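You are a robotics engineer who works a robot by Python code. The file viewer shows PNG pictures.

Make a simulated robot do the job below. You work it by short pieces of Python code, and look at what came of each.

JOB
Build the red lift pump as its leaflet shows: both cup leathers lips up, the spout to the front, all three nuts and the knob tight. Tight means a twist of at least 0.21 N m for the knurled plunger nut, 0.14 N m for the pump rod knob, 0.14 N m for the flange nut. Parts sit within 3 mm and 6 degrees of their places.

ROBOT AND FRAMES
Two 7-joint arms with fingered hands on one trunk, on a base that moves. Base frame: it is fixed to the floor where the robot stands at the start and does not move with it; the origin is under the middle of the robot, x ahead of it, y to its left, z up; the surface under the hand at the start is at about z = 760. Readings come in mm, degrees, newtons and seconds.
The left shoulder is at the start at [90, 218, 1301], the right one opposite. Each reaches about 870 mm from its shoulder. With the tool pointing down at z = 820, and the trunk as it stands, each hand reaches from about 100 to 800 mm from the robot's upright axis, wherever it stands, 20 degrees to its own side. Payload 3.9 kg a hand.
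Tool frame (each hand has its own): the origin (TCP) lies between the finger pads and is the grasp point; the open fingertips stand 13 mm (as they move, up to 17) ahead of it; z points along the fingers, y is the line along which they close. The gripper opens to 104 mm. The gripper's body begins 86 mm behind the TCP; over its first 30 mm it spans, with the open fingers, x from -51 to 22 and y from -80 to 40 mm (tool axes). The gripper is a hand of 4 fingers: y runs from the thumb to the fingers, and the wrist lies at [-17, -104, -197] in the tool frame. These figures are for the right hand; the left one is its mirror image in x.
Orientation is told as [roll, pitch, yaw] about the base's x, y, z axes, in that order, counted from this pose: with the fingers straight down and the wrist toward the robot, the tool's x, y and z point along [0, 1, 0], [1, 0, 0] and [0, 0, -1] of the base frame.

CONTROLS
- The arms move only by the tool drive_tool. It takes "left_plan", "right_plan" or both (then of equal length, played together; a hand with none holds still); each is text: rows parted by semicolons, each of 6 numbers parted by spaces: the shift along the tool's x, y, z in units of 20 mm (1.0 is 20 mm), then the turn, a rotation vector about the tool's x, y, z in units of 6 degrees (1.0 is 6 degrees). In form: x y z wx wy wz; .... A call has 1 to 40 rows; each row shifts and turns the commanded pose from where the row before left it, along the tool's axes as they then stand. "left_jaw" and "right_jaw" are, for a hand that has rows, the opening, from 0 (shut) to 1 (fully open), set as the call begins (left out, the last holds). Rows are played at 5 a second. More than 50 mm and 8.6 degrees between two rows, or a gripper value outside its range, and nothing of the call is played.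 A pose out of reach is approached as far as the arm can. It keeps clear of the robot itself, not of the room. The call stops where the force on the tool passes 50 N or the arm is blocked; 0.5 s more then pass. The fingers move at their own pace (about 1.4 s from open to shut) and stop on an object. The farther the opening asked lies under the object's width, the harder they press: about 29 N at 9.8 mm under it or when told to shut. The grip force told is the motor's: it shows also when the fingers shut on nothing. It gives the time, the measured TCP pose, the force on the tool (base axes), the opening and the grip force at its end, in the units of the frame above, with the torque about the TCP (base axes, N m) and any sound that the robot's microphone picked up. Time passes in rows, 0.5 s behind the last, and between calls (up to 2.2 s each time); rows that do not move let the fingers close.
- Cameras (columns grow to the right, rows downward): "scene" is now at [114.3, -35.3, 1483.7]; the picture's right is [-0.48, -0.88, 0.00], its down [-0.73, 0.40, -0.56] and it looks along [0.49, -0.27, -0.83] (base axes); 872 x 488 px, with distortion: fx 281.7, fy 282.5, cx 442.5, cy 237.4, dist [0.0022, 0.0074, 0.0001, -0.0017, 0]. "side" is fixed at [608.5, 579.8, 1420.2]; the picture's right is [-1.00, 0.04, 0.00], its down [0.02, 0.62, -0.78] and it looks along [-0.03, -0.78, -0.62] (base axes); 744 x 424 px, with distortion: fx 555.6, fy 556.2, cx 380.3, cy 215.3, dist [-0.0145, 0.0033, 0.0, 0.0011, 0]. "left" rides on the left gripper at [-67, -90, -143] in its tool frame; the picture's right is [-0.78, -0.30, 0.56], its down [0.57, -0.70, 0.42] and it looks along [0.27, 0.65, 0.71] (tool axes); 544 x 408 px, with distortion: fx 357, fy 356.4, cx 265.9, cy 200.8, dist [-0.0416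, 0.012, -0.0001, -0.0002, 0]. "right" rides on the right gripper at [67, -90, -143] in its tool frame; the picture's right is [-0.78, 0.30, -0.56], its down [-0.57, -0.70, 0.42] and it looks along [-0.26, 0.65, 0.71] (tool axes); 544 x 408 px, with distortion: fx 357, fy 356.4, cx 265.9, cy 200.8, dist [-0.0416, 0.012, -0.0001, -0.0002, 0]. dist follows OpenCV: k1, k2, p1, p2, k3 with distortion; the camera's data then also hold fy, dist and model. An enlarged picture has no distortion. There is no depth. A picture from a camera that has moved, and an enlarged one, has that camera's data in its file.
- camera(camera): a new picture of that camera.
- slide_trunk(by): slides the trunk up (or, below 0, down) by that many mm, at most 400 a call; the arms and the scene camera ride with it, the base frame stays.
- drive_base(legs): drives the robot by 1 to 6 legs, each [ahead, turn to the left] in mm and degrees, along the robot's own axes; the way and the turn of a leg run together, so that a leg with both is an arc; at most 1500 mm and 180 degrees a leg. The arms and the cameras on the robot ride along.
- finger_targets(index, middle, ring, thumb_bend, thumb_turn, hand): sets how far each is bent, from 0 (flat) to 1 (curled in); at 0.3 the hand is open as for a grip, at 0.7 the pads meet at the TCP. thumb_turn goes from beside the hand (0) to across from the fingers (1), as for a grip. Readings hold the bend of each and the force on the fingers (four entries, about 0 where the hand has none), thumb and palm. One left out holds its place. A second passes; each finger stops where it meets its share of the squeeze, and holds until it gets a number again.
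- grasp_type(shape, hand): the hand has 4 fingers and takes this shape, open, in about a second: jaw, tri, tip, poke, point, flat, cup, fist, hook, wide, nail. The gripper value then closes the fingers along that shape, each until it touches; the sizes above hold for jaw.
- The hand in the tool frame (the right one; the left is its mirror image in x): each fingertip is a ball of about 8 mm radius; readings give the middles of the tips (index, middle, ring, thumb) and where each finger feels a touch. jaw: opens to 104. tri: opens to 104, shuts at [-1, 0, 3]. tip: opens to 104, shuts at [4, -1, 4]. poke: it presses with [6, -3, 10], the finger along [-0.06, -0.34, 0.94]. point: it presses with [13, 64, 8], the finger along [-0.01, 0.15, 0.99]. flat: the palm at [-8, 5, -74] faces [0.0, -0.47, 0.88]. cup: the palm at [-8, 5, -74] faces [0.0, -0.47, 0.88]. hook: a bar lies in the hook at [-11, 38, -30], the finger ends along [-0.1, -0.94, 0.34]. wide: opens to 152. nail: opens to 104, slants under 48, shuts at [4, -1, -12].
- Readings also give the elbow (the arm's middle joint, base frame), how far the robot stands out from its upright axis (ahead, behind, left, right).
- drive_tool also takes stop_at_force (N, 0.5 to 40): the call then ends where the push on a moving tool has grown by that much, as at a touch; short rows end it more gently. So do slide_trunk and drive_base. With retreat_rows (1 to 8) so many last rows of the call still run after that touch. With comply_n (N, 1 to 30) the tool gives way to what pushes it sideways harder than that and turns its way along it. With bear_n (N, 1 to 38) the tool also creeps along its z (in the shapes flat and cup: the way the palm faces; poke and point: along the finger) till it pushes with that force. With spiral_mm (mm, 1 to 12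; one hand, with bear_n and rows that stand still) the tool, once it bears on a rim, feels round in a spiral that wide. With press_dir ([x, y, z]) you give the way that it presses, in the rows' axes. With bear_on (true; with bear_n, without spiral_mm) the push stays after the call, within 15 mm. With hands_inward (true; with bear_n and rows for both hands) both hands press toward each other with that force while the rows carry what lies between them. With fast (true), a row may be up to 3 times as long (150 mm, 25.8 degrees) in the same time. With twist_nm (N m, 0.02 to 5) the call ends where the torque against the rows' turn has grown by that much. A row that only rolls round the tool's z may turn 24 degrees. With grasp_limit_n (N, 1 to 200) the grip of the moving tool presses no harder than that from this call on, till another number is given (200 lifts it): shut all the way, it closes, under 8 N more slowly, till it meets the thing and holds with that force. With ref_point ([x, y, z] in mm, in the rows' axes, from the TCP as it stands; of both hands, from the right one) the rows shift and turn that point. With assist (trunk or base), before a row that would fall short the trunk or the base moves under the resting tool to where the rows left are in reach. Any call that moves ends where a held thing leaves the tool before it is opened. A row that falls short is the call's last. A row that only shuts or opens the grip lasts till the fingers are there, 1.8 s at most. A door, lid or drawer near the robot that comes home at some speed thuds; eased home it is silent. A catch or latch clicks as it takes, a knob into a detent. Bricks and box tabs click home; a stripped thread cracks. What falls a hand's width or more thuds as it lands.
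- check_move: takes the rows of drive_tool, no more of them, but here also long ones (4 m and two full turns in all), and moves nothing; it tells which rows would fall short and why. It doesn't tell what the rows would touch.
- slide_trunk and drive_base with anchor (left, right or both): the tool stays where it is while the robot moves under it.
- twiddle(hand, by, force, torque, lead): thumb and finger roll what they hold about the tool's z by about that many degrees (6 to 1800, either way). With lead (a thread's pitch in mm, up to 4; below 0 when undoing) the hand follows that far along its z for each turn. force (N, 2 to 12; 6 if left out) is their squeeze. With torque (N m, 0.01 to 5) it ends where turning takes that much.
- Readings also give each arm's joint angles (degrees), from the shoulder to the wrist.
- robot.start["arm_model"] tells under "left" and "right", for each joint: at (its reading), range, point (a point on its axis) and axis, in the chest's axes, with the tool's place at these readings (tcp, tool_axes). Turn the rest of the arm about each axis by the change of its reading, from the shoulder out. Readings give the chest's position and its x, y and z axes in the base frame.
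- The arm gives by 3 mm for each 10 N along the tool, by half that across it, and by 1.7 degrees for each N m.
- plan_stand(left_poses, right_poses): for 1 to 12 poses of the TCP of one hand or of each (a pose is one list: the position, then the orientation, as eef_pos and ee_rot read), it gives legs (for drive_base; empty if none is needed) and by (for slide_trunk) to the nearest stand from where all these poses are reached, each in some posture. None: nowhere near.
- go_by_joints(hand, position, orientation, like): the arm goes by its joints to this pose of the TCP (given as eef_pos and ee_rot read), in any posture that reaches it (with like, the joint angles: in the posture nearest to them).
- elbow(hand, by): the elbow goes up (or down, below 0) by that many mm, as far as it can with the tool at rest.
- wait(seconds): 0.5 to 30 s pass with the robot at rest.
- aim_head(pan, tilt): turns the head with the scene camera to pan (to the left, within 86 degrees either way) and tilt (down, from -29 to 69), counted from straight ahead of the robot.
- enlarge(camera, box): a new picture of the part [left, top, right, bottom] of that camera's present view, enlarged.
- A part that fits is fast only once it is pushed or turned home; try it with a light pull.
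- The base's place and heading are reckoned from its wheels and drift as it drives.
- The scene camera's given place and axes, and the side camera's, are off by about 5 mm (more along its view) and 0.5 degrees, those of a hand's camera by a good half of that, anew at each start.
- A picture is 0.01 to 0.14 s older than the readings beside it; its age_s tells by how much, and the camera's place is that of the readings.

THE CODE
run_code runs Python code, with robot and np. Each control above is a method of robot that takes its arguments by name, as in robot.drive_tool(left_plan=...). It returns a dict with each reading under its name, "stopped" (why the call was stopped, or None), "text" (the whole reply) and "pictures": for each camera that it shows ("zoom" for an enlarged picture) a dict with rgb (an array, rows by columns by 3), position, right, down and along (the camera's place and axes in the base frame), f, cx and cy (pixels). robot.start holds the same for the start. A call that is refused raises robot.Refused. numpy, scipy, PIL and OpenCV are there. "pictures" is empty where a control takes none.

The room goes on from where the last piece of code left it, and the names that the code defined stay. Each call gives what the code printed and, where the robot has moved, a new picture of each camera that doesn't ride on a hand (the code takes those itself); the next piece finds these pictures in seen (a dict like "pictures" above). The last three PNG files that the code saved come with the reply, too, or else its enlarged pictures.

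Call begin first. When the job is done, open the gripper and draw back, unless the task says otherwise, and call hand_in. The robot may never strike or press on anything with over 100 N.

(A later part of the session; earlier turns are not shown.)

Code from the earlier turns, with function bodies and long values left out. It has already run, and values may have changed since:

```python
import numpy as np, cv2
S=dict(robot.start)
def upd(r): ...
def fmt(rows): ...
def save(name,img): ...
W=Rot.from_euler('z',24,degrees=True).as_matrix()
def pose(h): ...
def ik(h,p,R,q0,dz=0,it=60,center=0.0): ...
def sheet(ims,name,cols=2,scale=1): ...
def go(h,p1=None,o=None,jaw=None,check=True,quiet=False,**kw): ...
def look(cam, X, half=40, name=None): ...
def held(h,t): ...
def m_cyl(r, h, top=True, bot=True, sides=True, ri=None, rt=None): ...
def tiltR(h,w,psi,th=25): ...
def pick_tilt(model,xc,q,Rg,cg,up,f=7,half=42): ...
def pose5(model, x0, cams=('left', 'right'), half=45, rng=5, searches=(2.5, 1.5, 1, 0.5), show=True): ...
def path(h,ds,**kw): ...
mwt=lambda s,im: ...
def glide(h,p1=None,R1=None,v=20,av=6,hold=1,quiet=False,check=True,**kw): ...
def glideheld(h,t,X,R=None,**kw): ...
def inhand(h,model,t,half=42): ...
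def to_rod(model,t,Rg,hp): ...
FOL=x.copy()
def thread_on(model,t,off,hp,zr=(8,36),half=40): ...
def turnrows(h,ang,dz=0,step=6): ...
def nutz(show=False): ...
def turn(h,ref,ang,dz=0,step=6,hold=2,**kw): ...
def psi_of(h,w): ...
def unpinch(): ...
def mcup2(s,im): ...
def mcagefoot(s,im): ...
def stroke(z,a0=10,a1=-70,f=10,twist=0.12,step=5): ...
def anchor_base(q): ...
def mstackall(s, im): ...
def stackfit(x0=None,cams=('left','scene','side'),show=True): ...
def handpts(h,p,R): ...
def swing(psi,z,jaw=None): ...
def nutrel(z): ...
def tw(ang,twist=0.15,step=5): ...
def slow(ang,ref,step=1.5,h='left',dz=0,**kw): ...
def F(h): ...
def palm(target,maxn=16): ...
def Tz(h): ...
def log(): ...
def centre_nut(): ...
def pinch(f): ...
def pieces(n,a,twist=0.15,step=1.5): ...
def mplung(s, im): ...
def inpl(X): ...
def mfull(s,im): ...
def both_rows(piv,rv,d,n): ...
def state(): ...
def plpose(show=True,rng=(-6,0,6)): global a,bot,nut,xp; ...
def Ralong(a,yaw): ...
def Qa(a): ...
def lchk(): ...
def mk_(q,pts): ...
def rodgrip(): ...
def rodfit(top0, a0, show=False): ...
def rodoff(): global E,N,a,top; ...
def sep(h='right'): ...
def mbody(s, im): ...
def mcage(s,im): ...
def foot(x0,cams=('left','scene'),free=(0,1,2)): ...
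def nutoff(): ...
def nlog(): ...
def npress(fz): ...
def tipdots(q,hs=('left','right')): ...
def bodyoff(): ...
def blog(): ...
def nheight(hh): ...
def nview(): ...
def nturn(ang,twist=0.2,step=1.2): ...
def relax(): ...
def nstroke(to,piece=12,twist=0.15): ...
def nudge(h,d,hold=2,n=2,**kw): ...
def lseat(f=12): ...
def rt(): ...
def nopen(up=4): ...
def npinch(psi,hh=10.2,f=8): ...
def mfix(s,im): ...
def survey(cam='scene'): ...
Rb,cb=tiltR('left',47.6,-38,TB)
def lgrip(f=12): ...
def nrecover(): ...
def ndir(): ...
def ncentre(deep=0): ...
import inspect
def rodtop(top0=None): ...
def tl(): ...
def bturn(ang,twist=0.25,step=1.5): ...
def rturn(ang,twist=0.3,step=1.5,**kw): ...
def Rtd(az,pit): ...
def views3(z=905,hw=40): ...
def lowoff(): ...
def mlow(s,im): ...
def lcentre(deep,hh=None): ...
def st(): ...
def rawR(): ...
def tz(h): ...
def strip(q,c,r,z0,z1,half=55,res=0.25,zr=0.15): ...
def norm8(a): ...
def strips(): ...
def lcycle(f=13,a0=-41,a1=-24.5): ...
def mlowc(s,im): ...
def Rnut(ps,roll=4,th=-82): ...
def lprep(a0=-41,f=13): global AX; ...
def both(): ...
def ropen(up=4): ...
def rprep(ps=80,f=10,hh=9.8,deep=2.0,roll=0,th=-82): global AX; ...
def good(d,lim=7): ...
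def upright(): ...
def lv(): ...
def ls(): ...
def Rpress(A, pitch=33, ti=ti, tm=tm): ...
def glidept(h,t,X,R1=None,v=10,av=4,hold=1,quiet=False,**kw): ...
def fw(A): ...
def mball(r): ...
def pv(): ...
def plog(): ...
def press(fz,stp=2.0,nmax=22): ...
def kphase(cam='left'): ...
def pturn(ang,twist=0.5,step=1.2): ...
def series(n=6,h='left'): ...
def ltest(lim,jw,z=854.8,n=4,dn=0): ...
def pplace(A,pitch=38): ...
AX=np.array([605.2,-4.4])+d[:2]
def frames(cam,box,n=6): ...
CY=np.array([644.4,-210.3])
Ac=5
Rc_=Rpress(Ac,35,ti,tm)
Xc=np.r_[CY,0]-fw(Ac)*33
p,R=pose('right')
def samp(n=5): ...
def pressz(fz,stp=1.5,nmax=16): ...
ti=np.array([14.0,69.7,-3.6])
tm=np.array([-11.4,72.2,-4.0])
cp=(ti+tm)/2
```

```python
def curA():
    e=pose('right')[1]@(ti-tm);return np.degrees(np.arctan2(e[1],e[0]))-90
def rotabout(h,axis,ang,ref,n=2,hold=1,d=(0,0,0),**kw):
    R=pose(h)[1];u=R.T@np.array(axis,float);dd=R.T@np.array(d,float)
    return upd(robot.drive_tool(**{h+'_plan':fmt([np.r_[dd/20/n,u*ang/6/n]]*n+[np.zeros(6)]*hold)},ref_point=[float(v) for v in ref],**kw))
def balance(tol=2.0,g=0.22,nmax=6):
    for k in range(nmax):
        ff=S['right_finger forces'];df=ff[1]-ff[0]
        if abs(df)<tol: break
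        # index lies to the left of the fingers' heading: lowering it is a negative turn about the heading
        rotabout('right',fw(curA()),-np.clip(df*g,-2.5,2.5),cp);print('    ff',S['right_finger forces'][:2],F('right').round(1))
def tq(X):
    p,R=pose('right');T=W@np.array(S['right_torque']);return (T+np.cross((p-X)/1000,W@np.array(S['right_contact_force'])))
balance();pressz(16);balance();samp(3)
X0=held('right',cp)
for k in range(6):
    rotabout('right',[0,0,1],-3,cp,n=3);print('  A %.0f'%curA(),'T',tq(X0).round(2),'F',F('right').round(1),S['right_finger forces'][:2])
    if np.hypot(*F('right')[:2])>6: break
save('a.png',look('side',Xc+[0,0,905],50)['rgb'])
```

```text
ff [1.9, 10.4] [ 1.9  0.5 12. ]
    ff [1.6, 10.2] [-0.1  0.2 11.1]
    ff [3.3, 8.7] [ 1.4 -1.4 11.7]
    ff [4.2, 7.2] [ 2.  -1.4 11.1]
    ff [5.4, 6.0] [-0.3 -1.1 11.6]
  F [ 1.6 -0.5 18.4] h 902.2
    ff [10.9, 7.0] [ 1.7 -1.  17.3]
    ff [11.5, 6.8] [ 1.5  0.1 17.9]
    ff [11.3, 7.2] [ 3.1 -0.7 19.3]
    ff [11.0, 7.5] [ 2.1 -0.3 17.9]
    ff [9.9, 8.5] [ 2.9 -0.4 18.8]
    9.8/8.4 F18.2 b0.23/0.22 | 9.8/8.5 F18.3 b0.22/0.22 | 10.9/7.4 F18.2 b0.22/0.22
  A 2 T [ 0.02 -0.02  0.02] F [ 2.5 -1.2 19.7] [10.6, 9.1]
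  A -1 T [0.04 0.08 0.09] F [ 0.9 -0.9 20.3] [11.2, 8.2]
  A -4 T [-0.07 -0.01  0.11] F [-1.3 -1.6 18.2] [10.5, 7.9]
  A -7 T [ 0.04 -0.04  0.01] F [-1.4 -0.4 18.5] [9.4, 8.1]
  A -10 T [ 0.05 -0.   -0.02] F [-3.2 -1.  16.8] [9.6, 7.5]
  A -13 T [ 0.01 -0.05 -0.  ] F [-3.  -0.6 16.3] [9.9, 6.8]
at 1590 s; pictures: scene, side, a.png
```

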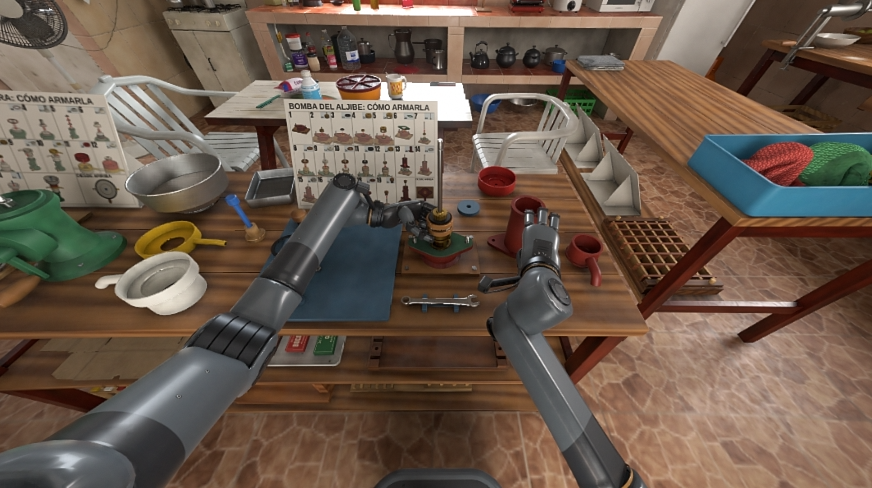

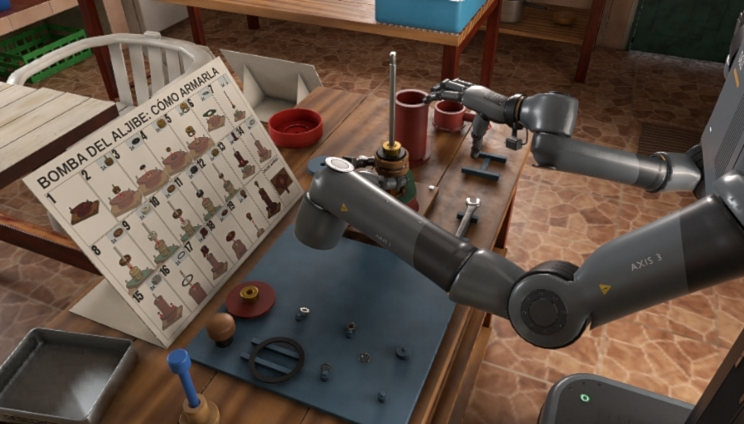

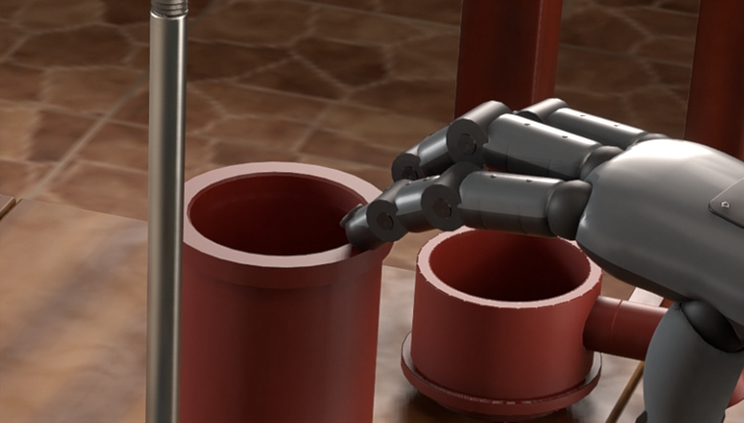

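```python
def fs(n=4):
    o=[F('right').round(1).tolist()]
    for k in range(n): upd(robot.wait(seconds=0.5));o.append(F('right').round(1).tolist())
    print('   ',o,[l for l in S['text'].split('\n') if 'right_touch' in l])
fs(2)
nudge('right',[0,3,0],n=1,hold=0);fs()
nudge('right',[0,-4,0],n=1,hold=0);fs()
nudge('right',[-3,0,0],n=1,hold=0);fs()
for tw in(0.08,0.15):
    r=rotabout('right',[0,0,1],12 if tw<0.1 else -12,cp,n=2,hold=0,twist_nm=tw);print(r['stopped'],tq(held('right',cp)).round(2),curA())
save('a.png',look('side',Xc+[0,0,905],50)['rgb'])
```

```text
[[-3.0, -0.6, 16.3], [-3.4, -1.6, 16.5], [-4.4, -1.0, 16.7]] ['right_touch: [[14.7, 69.2, -1.3], [-9.0, 73.7, 1.8], -, -]']
    [[-4.8, -4.2, 17.0], [-4.3, -3.5, 16.9], [-4.0, -3.8, 17.0], [-4.4, -3.9, 16.9], [-3.4, -3.9, 17.1]] ['right_touch: [[14.4, 69.1, -2.2], [-9.0, 73.5, 2.1], -, -]']
    [[-4.1, -0.7, 16.5], [-4.7, -0.9, 17.1], [-4.2, -0.2, 16.4], [-5.1, -0.2, 16.8], [-4.8, -0.3, 16.5]] ['right_touch: [[14.0, 68.5, -2.1], [-9.4, 74.8, 2.1], -, -]']
    [[-1.3, 0.3, 15.3], [-1.5, 0.1, 15.8], [-0.9, 0.6, 16.4], [-0.2, 0.7, 16.5], [0.7, 0.5, 16.5]] ['right_touch: [[14.2, 70.1, -2.6], [-8.8, 74.5, 2.6], -, -]']
stopped in row 2 (right hand): the torque grew by the amount asked; the commanded pose is now the measured one [ 0.12 -0.1   0.03] -1.0474965904021758
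None [ 0.03 -0.    0.04] -13.156416368176863
at 1601 s; pictures: scene, side, a.png
```

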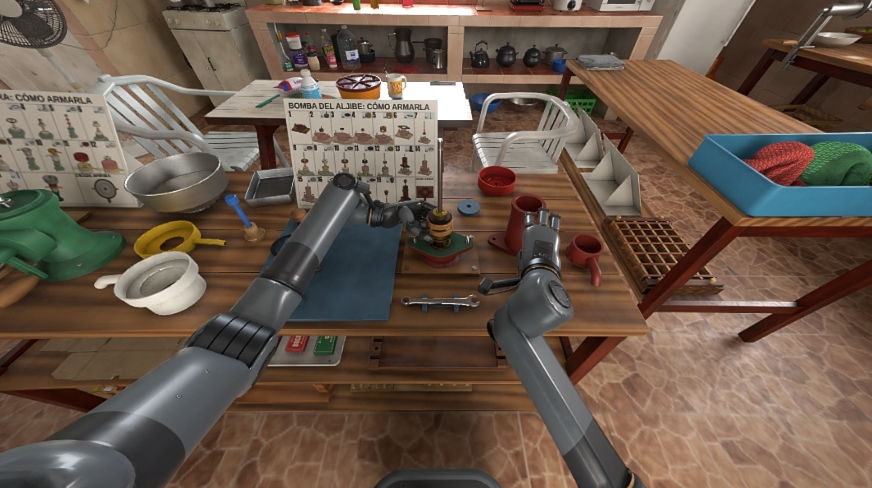

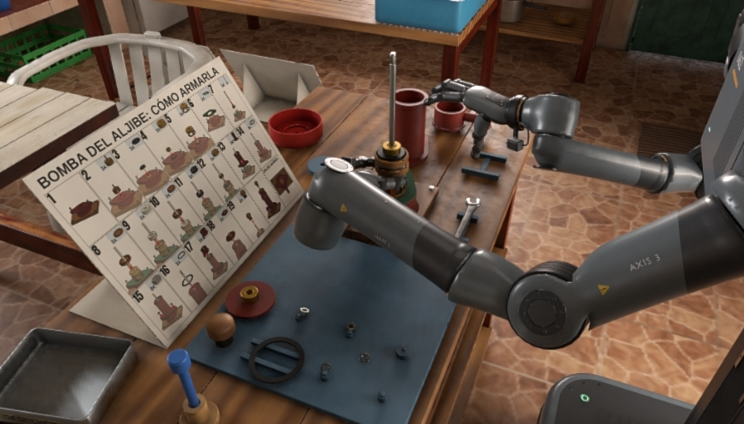

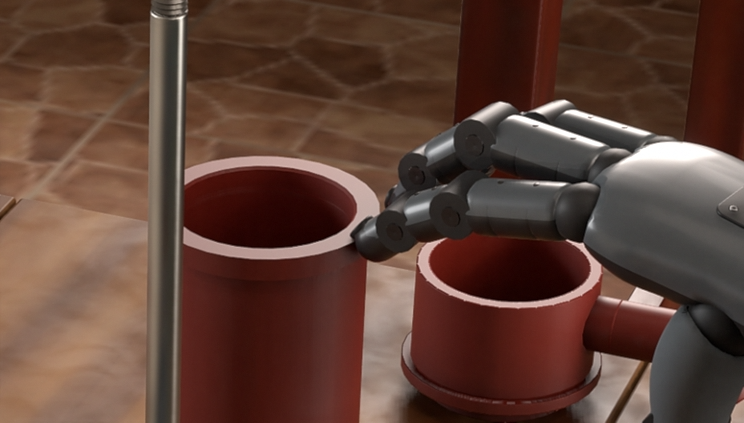

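```python
print(F('right'))
for k in range(4):
    f=nudge('right',[-1.0,0,4],n=4,hold=0);print(f.round(1))
nudge('right',[-10,0,30],n=6,hold=1)
sheet([look('side',np.r_[CY,830],110)['rgb'],look('scene',np.r_[CY,830],110)['rgb']],'a.png',2,1)
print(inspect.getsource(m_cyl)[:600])
```

```text
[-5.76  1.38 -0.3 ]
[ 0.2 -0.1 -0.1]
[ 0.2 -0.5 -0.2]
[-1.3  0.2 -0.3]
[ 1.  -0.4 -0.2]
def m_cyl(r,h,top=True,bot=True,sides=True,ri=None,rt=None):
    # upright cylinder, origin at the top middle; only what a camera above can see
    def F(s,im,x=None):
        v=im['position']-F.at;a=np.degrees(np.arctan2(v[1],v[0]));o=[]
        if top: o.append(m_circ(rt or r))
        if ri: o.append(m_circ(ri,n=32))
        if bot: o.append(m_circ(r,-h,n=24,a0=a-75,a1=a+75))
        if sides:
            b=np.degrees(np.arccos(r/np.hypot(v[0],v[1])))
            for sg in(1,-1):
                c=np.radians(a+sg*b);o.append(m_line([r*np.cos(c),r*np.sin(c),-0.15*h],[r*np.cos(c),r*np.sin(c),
at 1608 s; pictures: scene, side, a.png
```

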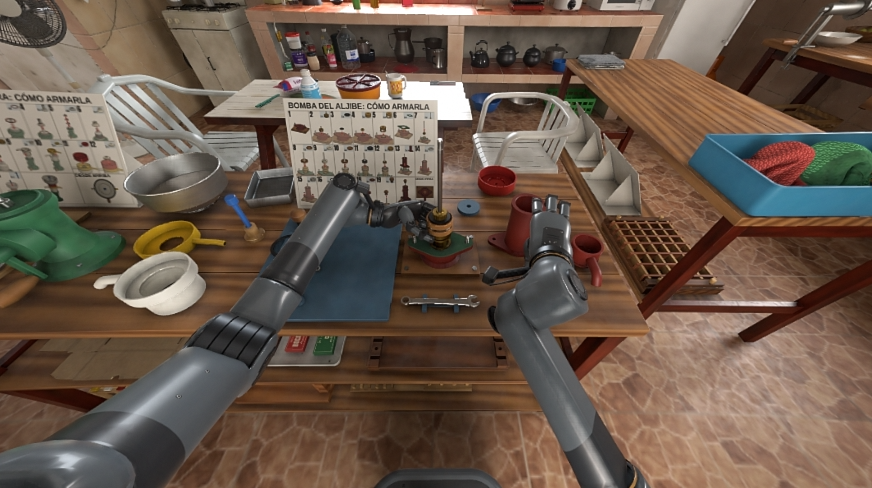

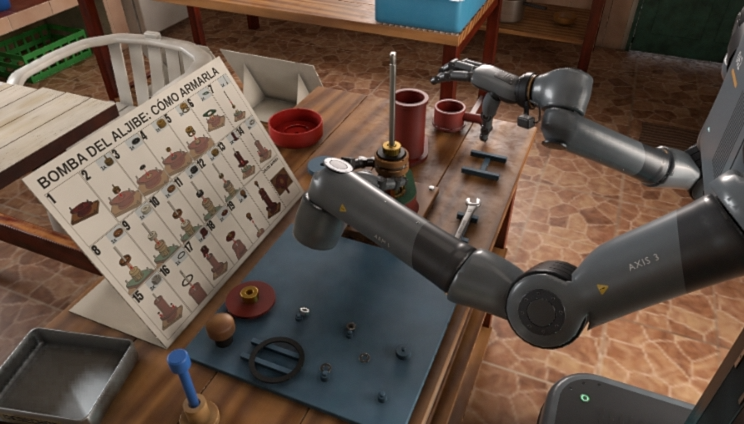

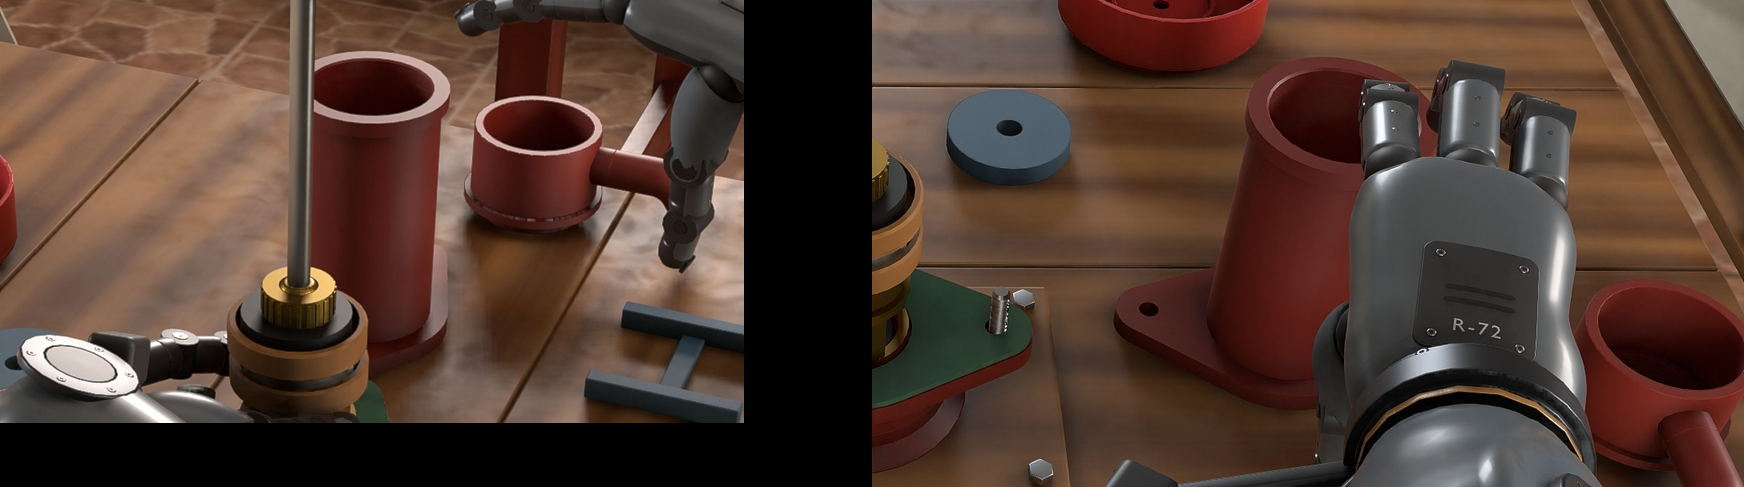

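```python
glide('right',[560,-150,960],v=15)
upd(robot.grasp_type(shape='nail',hand='right'))
Rt,ct=tiltR('right',29,20,27)
glide('right',[590,-130,975],Rt,v=12,av=5);print(S['right_joint angles'])
ims=[]
for jw in(0.46,0.38,0.29,0.2):
    go('right',jaw=jw,check=False,quiet=True,hold=2);print(jw,S['right_gripper_width'],S['right_bend'],S['right_fingertips'])
    p,R=pose('right');ims.append(tipdots(look('side',p+R@[4,0,-8],40),('right',)))
sheet(ims,'a.png',2,1.1)
```

```text
right p [ 561.6 -149.8  960.9] rpy [  0.2 -37.5 -17.2] F [-0.4 -0.8  0.6] T [-0.    0.03 -0.02] w 130.3 gf 0.0 ff [0.0, 0.0, 0.0, 0.0, 0.1, 0.1] stop: None
right p [ 591.3 -130.4  974.6] rpy [25.9  4.3  8.4] F [ 0.  -0.5  0.5] T [ 0.05 -0.02  0.02] w 103.6 gf 0.1 ff [0.0, 0.1, 0.0, 0.0, 0.0, 0.1] stop: None
[34.6, 14.7, -1.2, 112.5, 37.6, -103.8, 32.4]
0.46 47.5 [0.61, 0.93, 0.95, 0.4, 1.0] [[10.1, 31.1, -11.1], [-9.8, -4.5, -45.5], [-30.3, -6.8, -54.3], [1.4, -31.7, -12.9]]
0.38 39.5 [0.66, 0.93, 0.95, 0.44, 1.0] [[10.5, 27.2, -11.9], [-11.1, -3.6, -45.4], [-30.3, -6.8, -54.3], [1.2, -28.2, -12.4]]
0.29 29.3 [0.71, 0.93, 0.95, 0.5, 1.0] [[9.1, 21.8, -12.3], [-11.1, -3.6, -45.4], [-30.3, -6.8, -54.3], [0.8, -22.6, -12.6]]
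0.2 20.0 [0.72, 0.93, 0.95, 0.5, 1.0] [[9.3, 17.0, -11.9], [-11.1, -3.6, -45.4], [-30.3, -6.8, -54.3], [0.2, -19.0, -13.8]]
at 1621 s; pictures: scene, side, a.png
```

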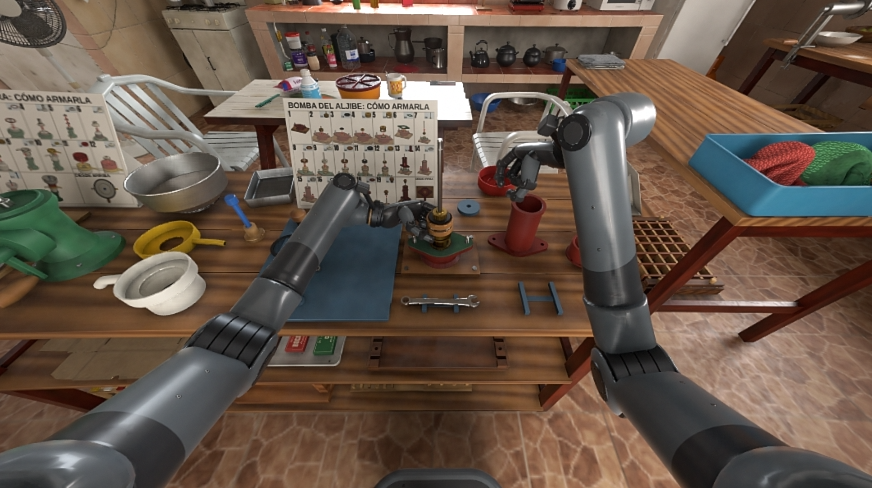

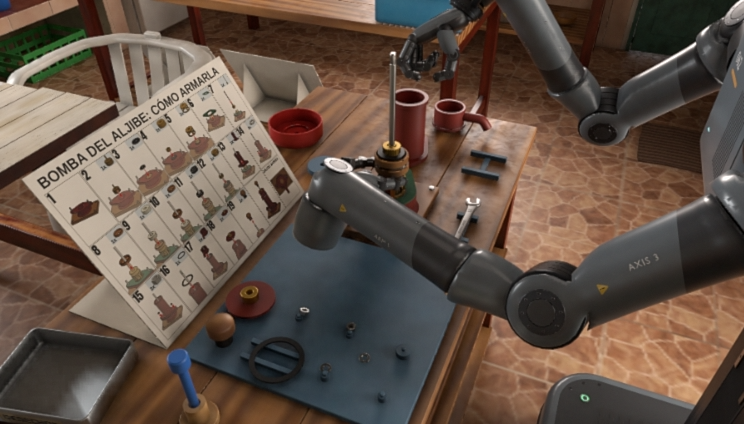

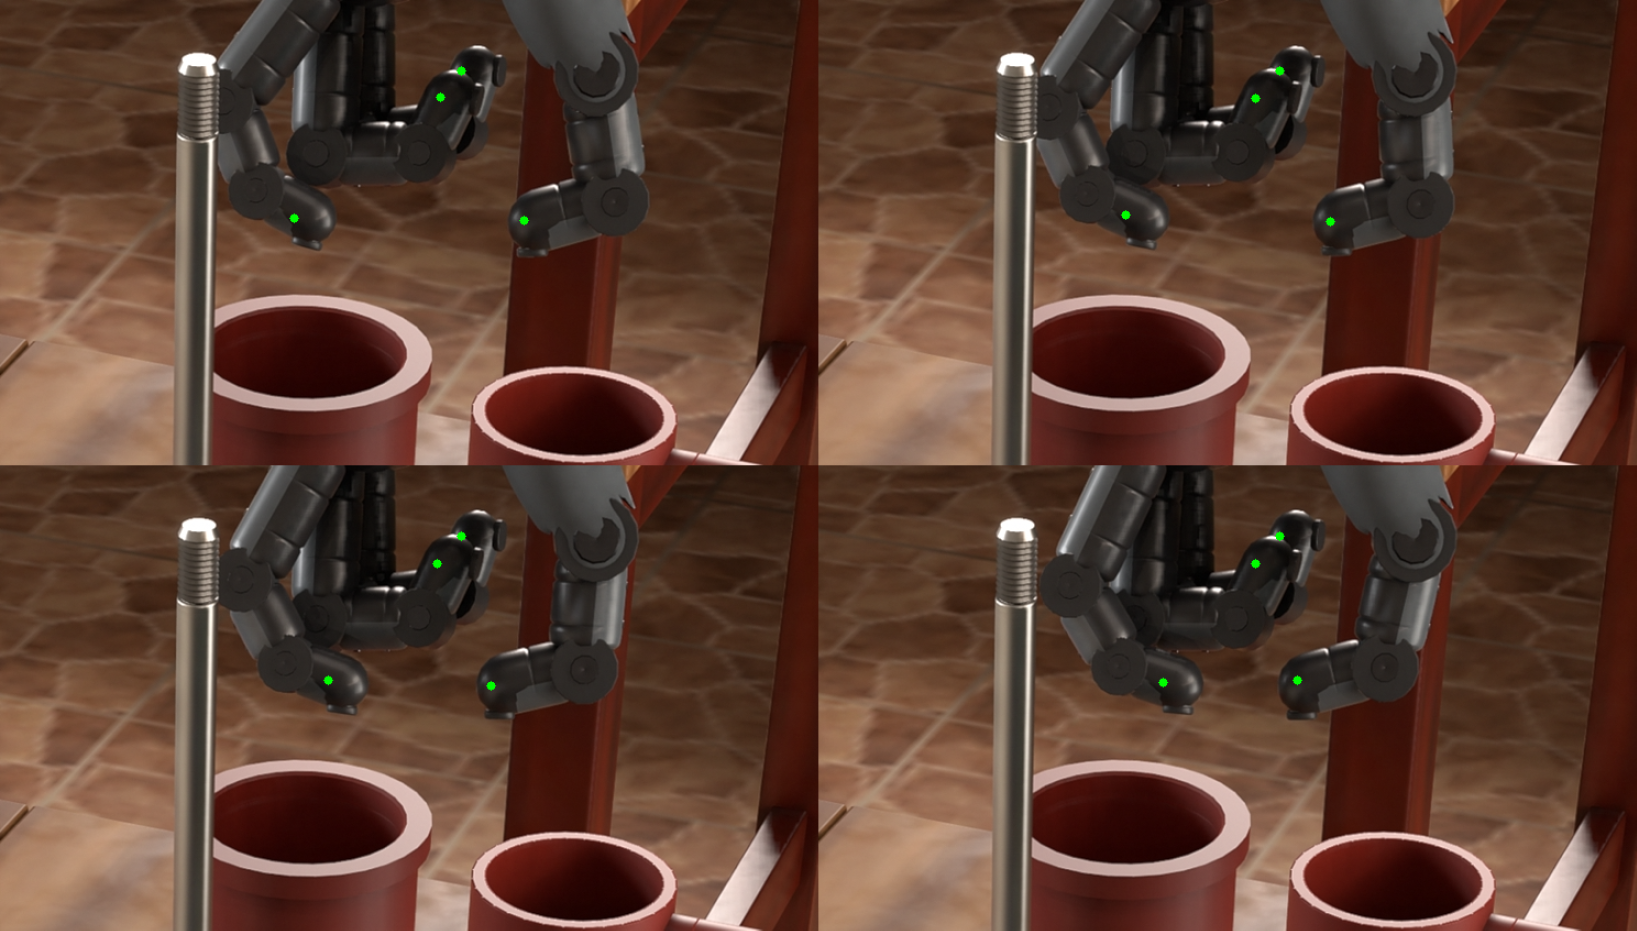

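```python
NI=np.array([9.2,21.8,-12.3]);NT=np.array([0.9,-22.6,-12.6]);cn=(NI+NT)/2
def Rnail(psi,th=27,h='right'):
    sg=-1 if h=='left' else 1;e=(NI-NT)*[sg,1,1];e=e/np.linalg.norm(e)
    u=np.array([sg*np.sin(np.radians(th)),0,-np.cos(np.radians(th))]);u-=e*(u@e);u/=np.linalg.norm(u)
    E=fw(psi);U=np.array([0,0,1.]);return np.c_[E,U,np.cross(E,U)]@np.c_[e,u,np.cross(e,u)].T
def npsi(h='right'):
    e=pose(h)[1]@((NI-NT)*[-1 if h=='left' else 1,1,1]);return np.degrees(np.arctan2(e[1],e[0]))
q=np.array(S['right_joint angles'])
for ps in(30,50,70,85):
    q,e,m,pts=ik('right',np.r_[AX,909]-Rnail(ps)@cn,Rnail(ps),q,center=0.1);print(ps,q.round(0),round(e,1),round(m),pts[3].round(0),pts[5].round(0))
go('right',jaw=0.40,check=False,quiet=True,hold=1)
d=tl();TB0=d[:2];AX=np.array([605.2,-4.4])+d[:2]
PS=70
glidept('right',cn,np.r_[AX,975]+[45,-95,0],Rnail(PS),v=10,av=4)
glidept('right',cn,np.r_[AX,940]-fw(PS+90)*55,Rnail(PS),v=10)
glidept('right',cn,np.r_[AX,928]-fw(PS+90)*12,Rnail(PS),v=5,stop_at_force=2)
sheet(views3(930,60),'a.png',2,1)
```

```text
30 [ 44.  34. -36. 102.  56. -71.  43.] 0.0 42 [ 297. -339.  960.] [ 556. -129. 1072.]
50 [ 55.  39. -43.  92.  81. -67.  19.] 0.0 48 [ 324. -347. 1012.] [ 603. -139. 1072.]
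70 [ 62.  34. -44.  76.  95. -77.  -6.] 0.0 38 [ 348. -312. 1034.] [ 649. -132. 1072.]
85 [ 68.  27. -44.  61. 100. -87. -24.] 0.0 28 [ 365. -271. 1052.] [ 682. -117. 1072.]
   top [ 2.1  1.7 -0.2]
  at [651.  -98.1 974.7] F [ 0.3 -0.4  0.6] [63.2, 17.9, -3.9, 59.6, 66.3, -106.0, -19.1] 
  at [658.4 -21.4 940.1] F [ 0.7 -0.1 -0.3] [65.8, 13.0, -12.2, 53.2, 67.4, -96.1, -18.8] 
  at [619.5  -8.  927.4] F [ 0.2 -0.9  0.2] [55.4, 12.2, -12.9, 71.1, 64.9, -98.1, -10.6]
at 1633 s; pictures: scene, side, a.png
```

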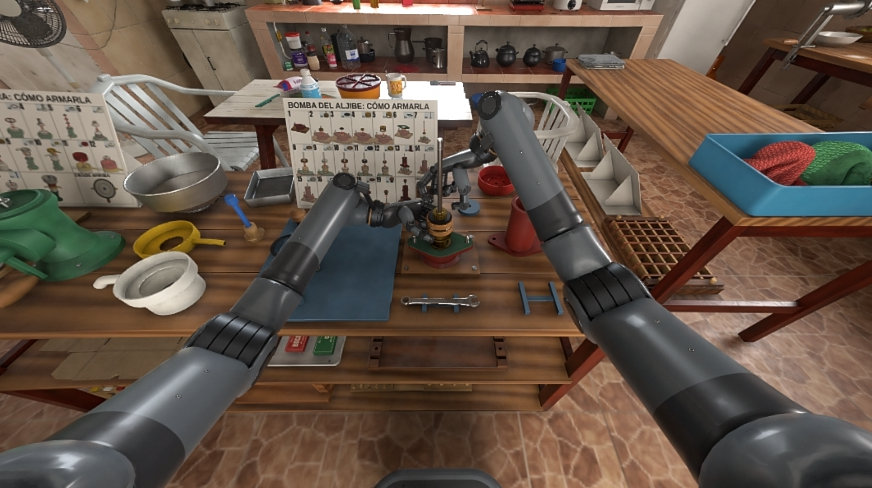

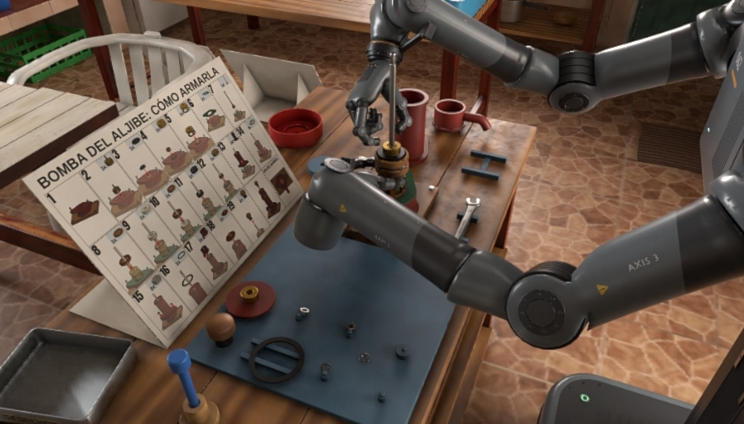

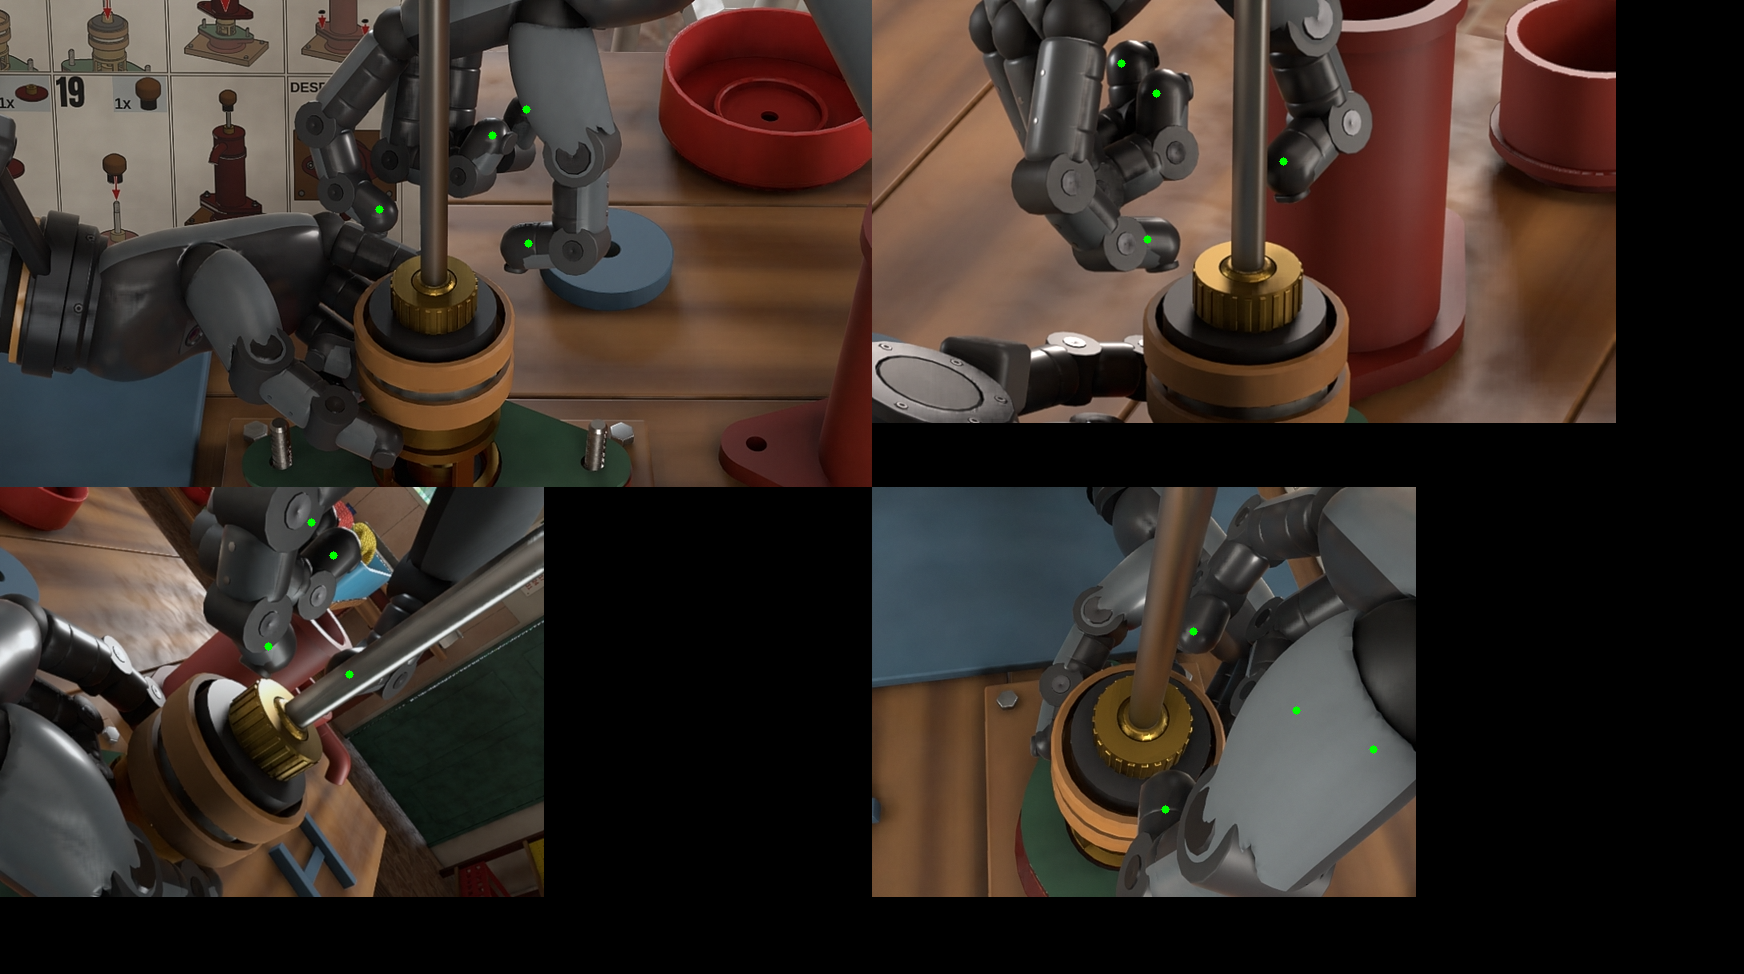

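```python
HN='right'
def ncen(tol=0.6):
    for k in range(4):
        d,n,q=nutoff()
        if np.linalg.norm(d)<tol: break
        nudge('right',np.r_[d*0.85,0],hold=1,n=max(2,int(np.linalg.norm(d)/2)),stop_at_force=2)
    ncen.q=q;print('  centred',d.round(1),n,q['x'][:3].round(1))
def nlog2():
    p,R=pose('right');import re
    tc=[l for l in S['text'].split('\n') if 'right_touch' in l];ps=npsi();pts=[]
    if tc: pts=[(p+R@np.array([float(x) for x in g.split(',')])-np.r_[AX,FOL[2]]) for g in re.findall(r'\[([-\d., ]+)\]',tc[0])]
    ff=S['right_finger forces']
    print('  psi %.0f h %.1f'%(ps,held('right',cn)[2]-FOL[2]),'F',F('right').round(1),'Tz %.2f'%tq(np.r_[AX,909])[2],'ff',ff[0],ff[1],ff[4],'gf',S['right_finger_force'],'w',S['right_gripper_width'],'x',S['right_fingertips'][0][0],S['right_fingertips'][3][0],'touch(e,n,h)',[[round(float(v),1) for v in(x@fw(ps),x@fw(ps+90),x[2])] for x in pts],'| L Tz %.2f'%tz('left'),F('left').round(1),S['left_finger forces'][0],S['left_finger forces'][4],S['left_gripper_width'],(S['stopped'] or '')[:70])
def lclose(f=14,ps=None):
    d=tl()
    if ps is not None: slow(ps-psi_of('left',47.6),cb,step=3)
    for t in range(3):
        for k in range(2):
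            m_=np.r_[np.array([605.4,-5.6])+d[:2],854.8]-held('left',cb)
            if np.linalg.norm(m_)<1.0: break
            nudge('left',m_*0.8,n=2,hold=1)
        go('left',jaw=0.1,check=False,grasp_limit_n=f,hold=1,quiet=True);o=[]
        for k in range(3): upd(robot.wait(seconds=0.5));o.append(S['left_finger forces'][0])
        print('   left',o,S['left_gripper_width'])
        if min(o)>f-2.5 and max(o)<f+2.5: break
        if t<2: go('left',jaw=0.5,check=False,quiet=True,hold=1)
    return tl()
d=lclose(14,-40);TB0=d[:2];AX=np.array([605.2,-4.4])+d[:2]
ncen();go('right',jaw=0.38,check=False,quiet=True,hold=1)
nudge('right',[0,0,FOL[2]+14-held('right',cn)[2]],n=6,hold=1,stop_at_force=2);ncen()
for k in range(9):
    f=nudge('right',[0,0,-1.2],n=1,hold=1)
    if f[2]>2.5 or np.hypot(*f[:2])>2.5: break
nlog2();tl()
sheet(views3(906,30),'a.png',2,1)
```

```text
top [ 2.1  1.7 -0.2]
   left [14.7, 14.6, 14.7] 38.9
   top [ 1.9  1.9 -0.2]
  centred [-0.5  0.1] 52 [609.1  -2.2 912.5]
  centred [-0.  -0.6] 45 [608.4  -2.9 912.5]
  psi 70 h 8.4 F [-0.2  0.5  4.6] Tz -0.03 ff 0.0 0.0 0.0 gf 0.2 w 39.9 x 10.1 -0.1 touch(e,n,h) [] | L Tz 0.00 [ 1.7 -0.1 -0.2] 15.1 11.5 37.8 
   top [ 2.1  1.8 -0.2]
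at 1646 s; pictures: scene, side, a.png
```

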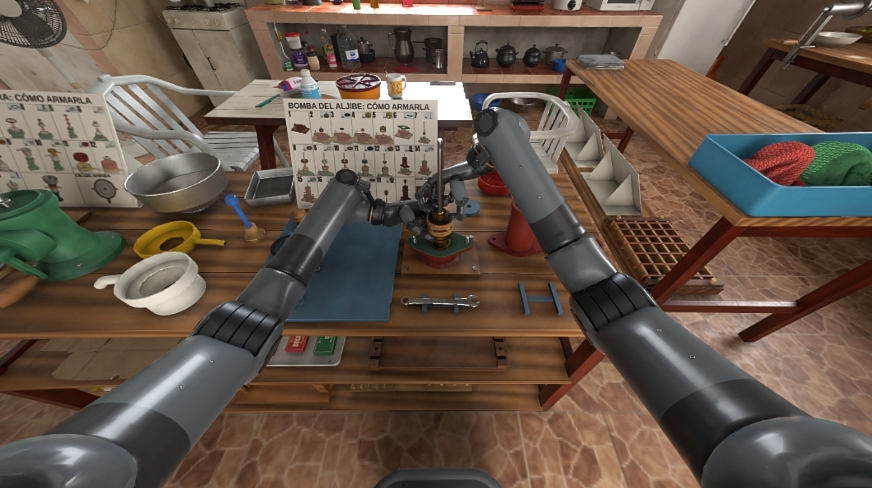

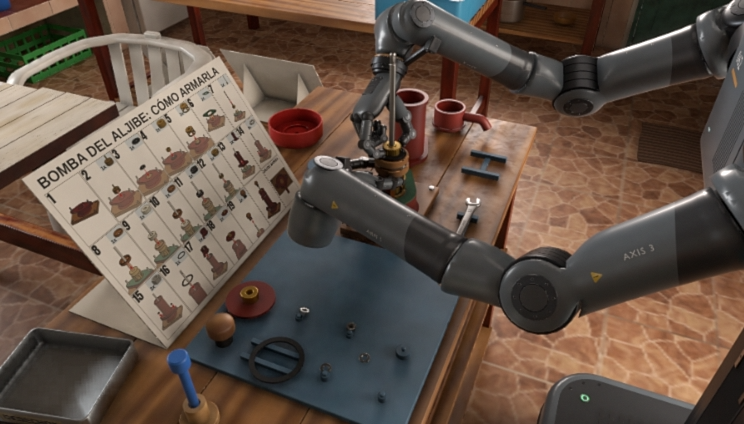

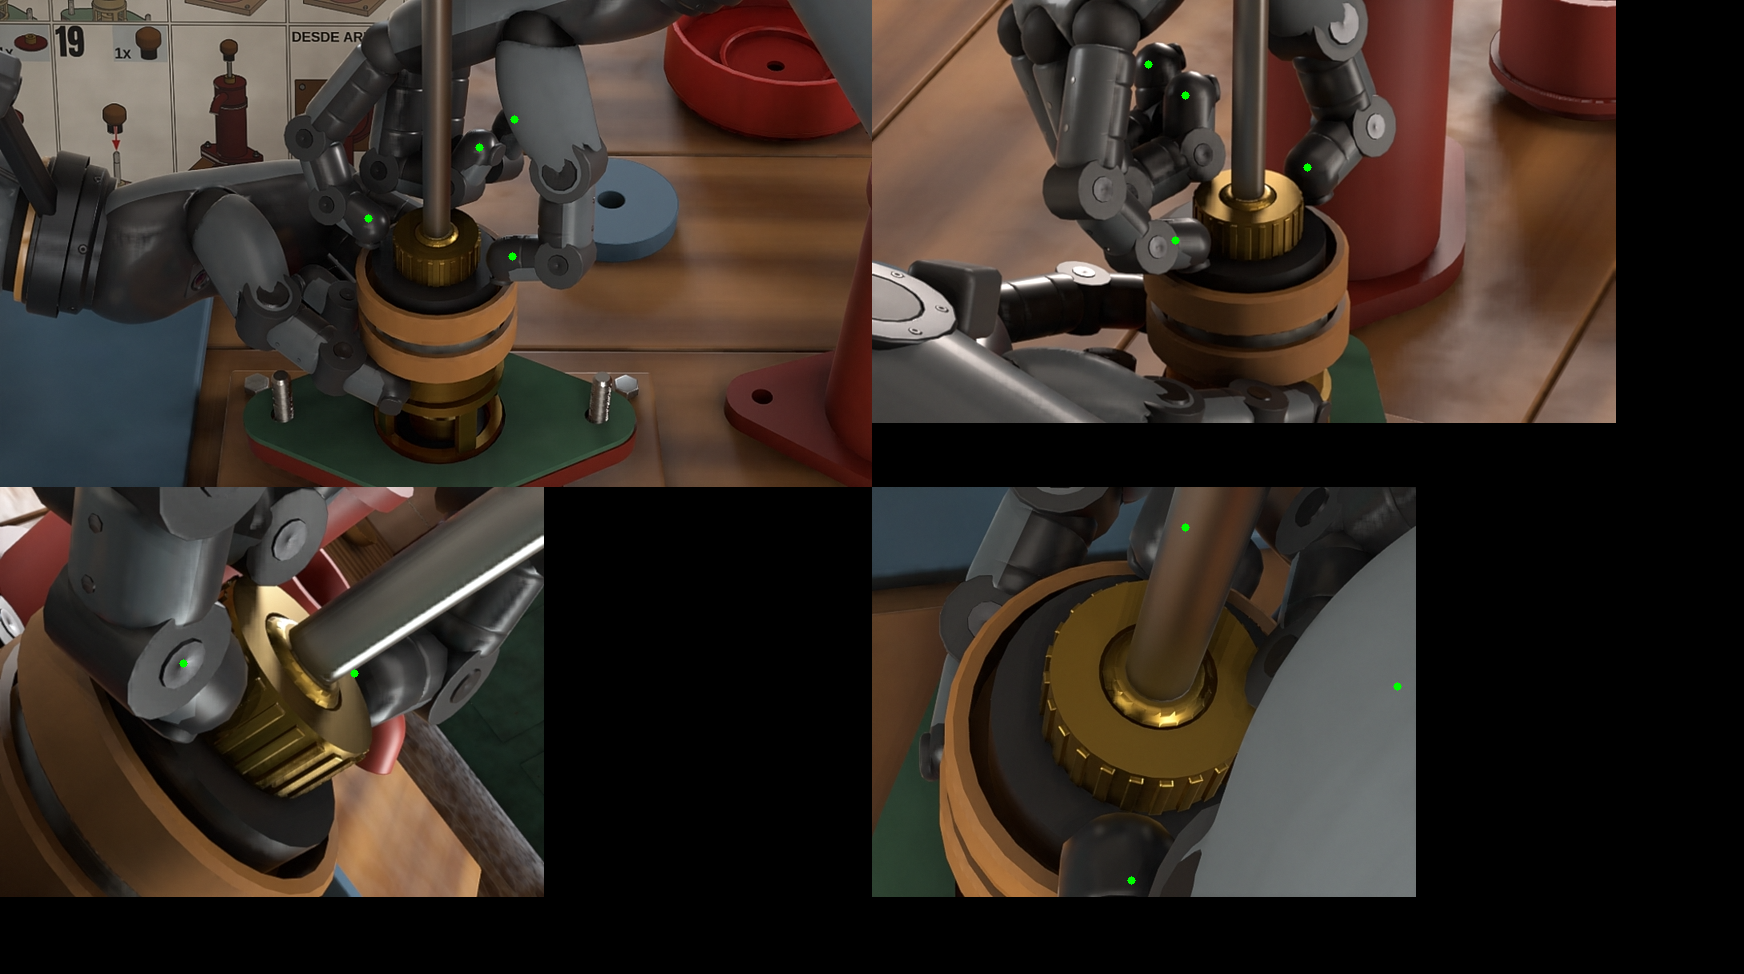

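```python
go('right',jaw=0.0,check=False,quiet=True,hold=1,grasp_limit_n=12);nlog2()
for k in range(2):
    upd(robot.wait(seconds=0.5));nlog2()
d=tl()
sheet(views3(906,30),'a.png',2,1)
```

```text
psi 70 h 8.6 F [-0.2 -0.4  5.2] Tz 0.00 ff 0.0 0.0 0.0 gf 0.1 w 31.6 x 8.7 -0.2 touch(e,n,h) [] | L Tz -0.00 [ 0.6  0.1 -0.2] 14.9 11.7 37.8 
  psi 70 h 10.1 F [0.8 0.2 6.6] Tz -0.00 ff 0.0 0.0 0.0 gf 0.0 w 29.7 x 9.2 -0.2 touch(e,n,h) [] | L Tz 0.02 [ 0.5 -0.2  0.3] 15.0 11.6 37.8 
  psi 70 h 9.8 F [0.7 0.1 6.6] Tz -0.01 ff 0.0 0.1 0.0 gf 0.0 w 30.7 x 9.0 -0.2 touch(e,n,h) [] | L Tz 0.06 [ 0.8 -0.5  0.4] 15.0 11.6 37.8 
   top [ 2.   1.6 -0.2]
at 1648 s; pictures: scene, side, a.png
```

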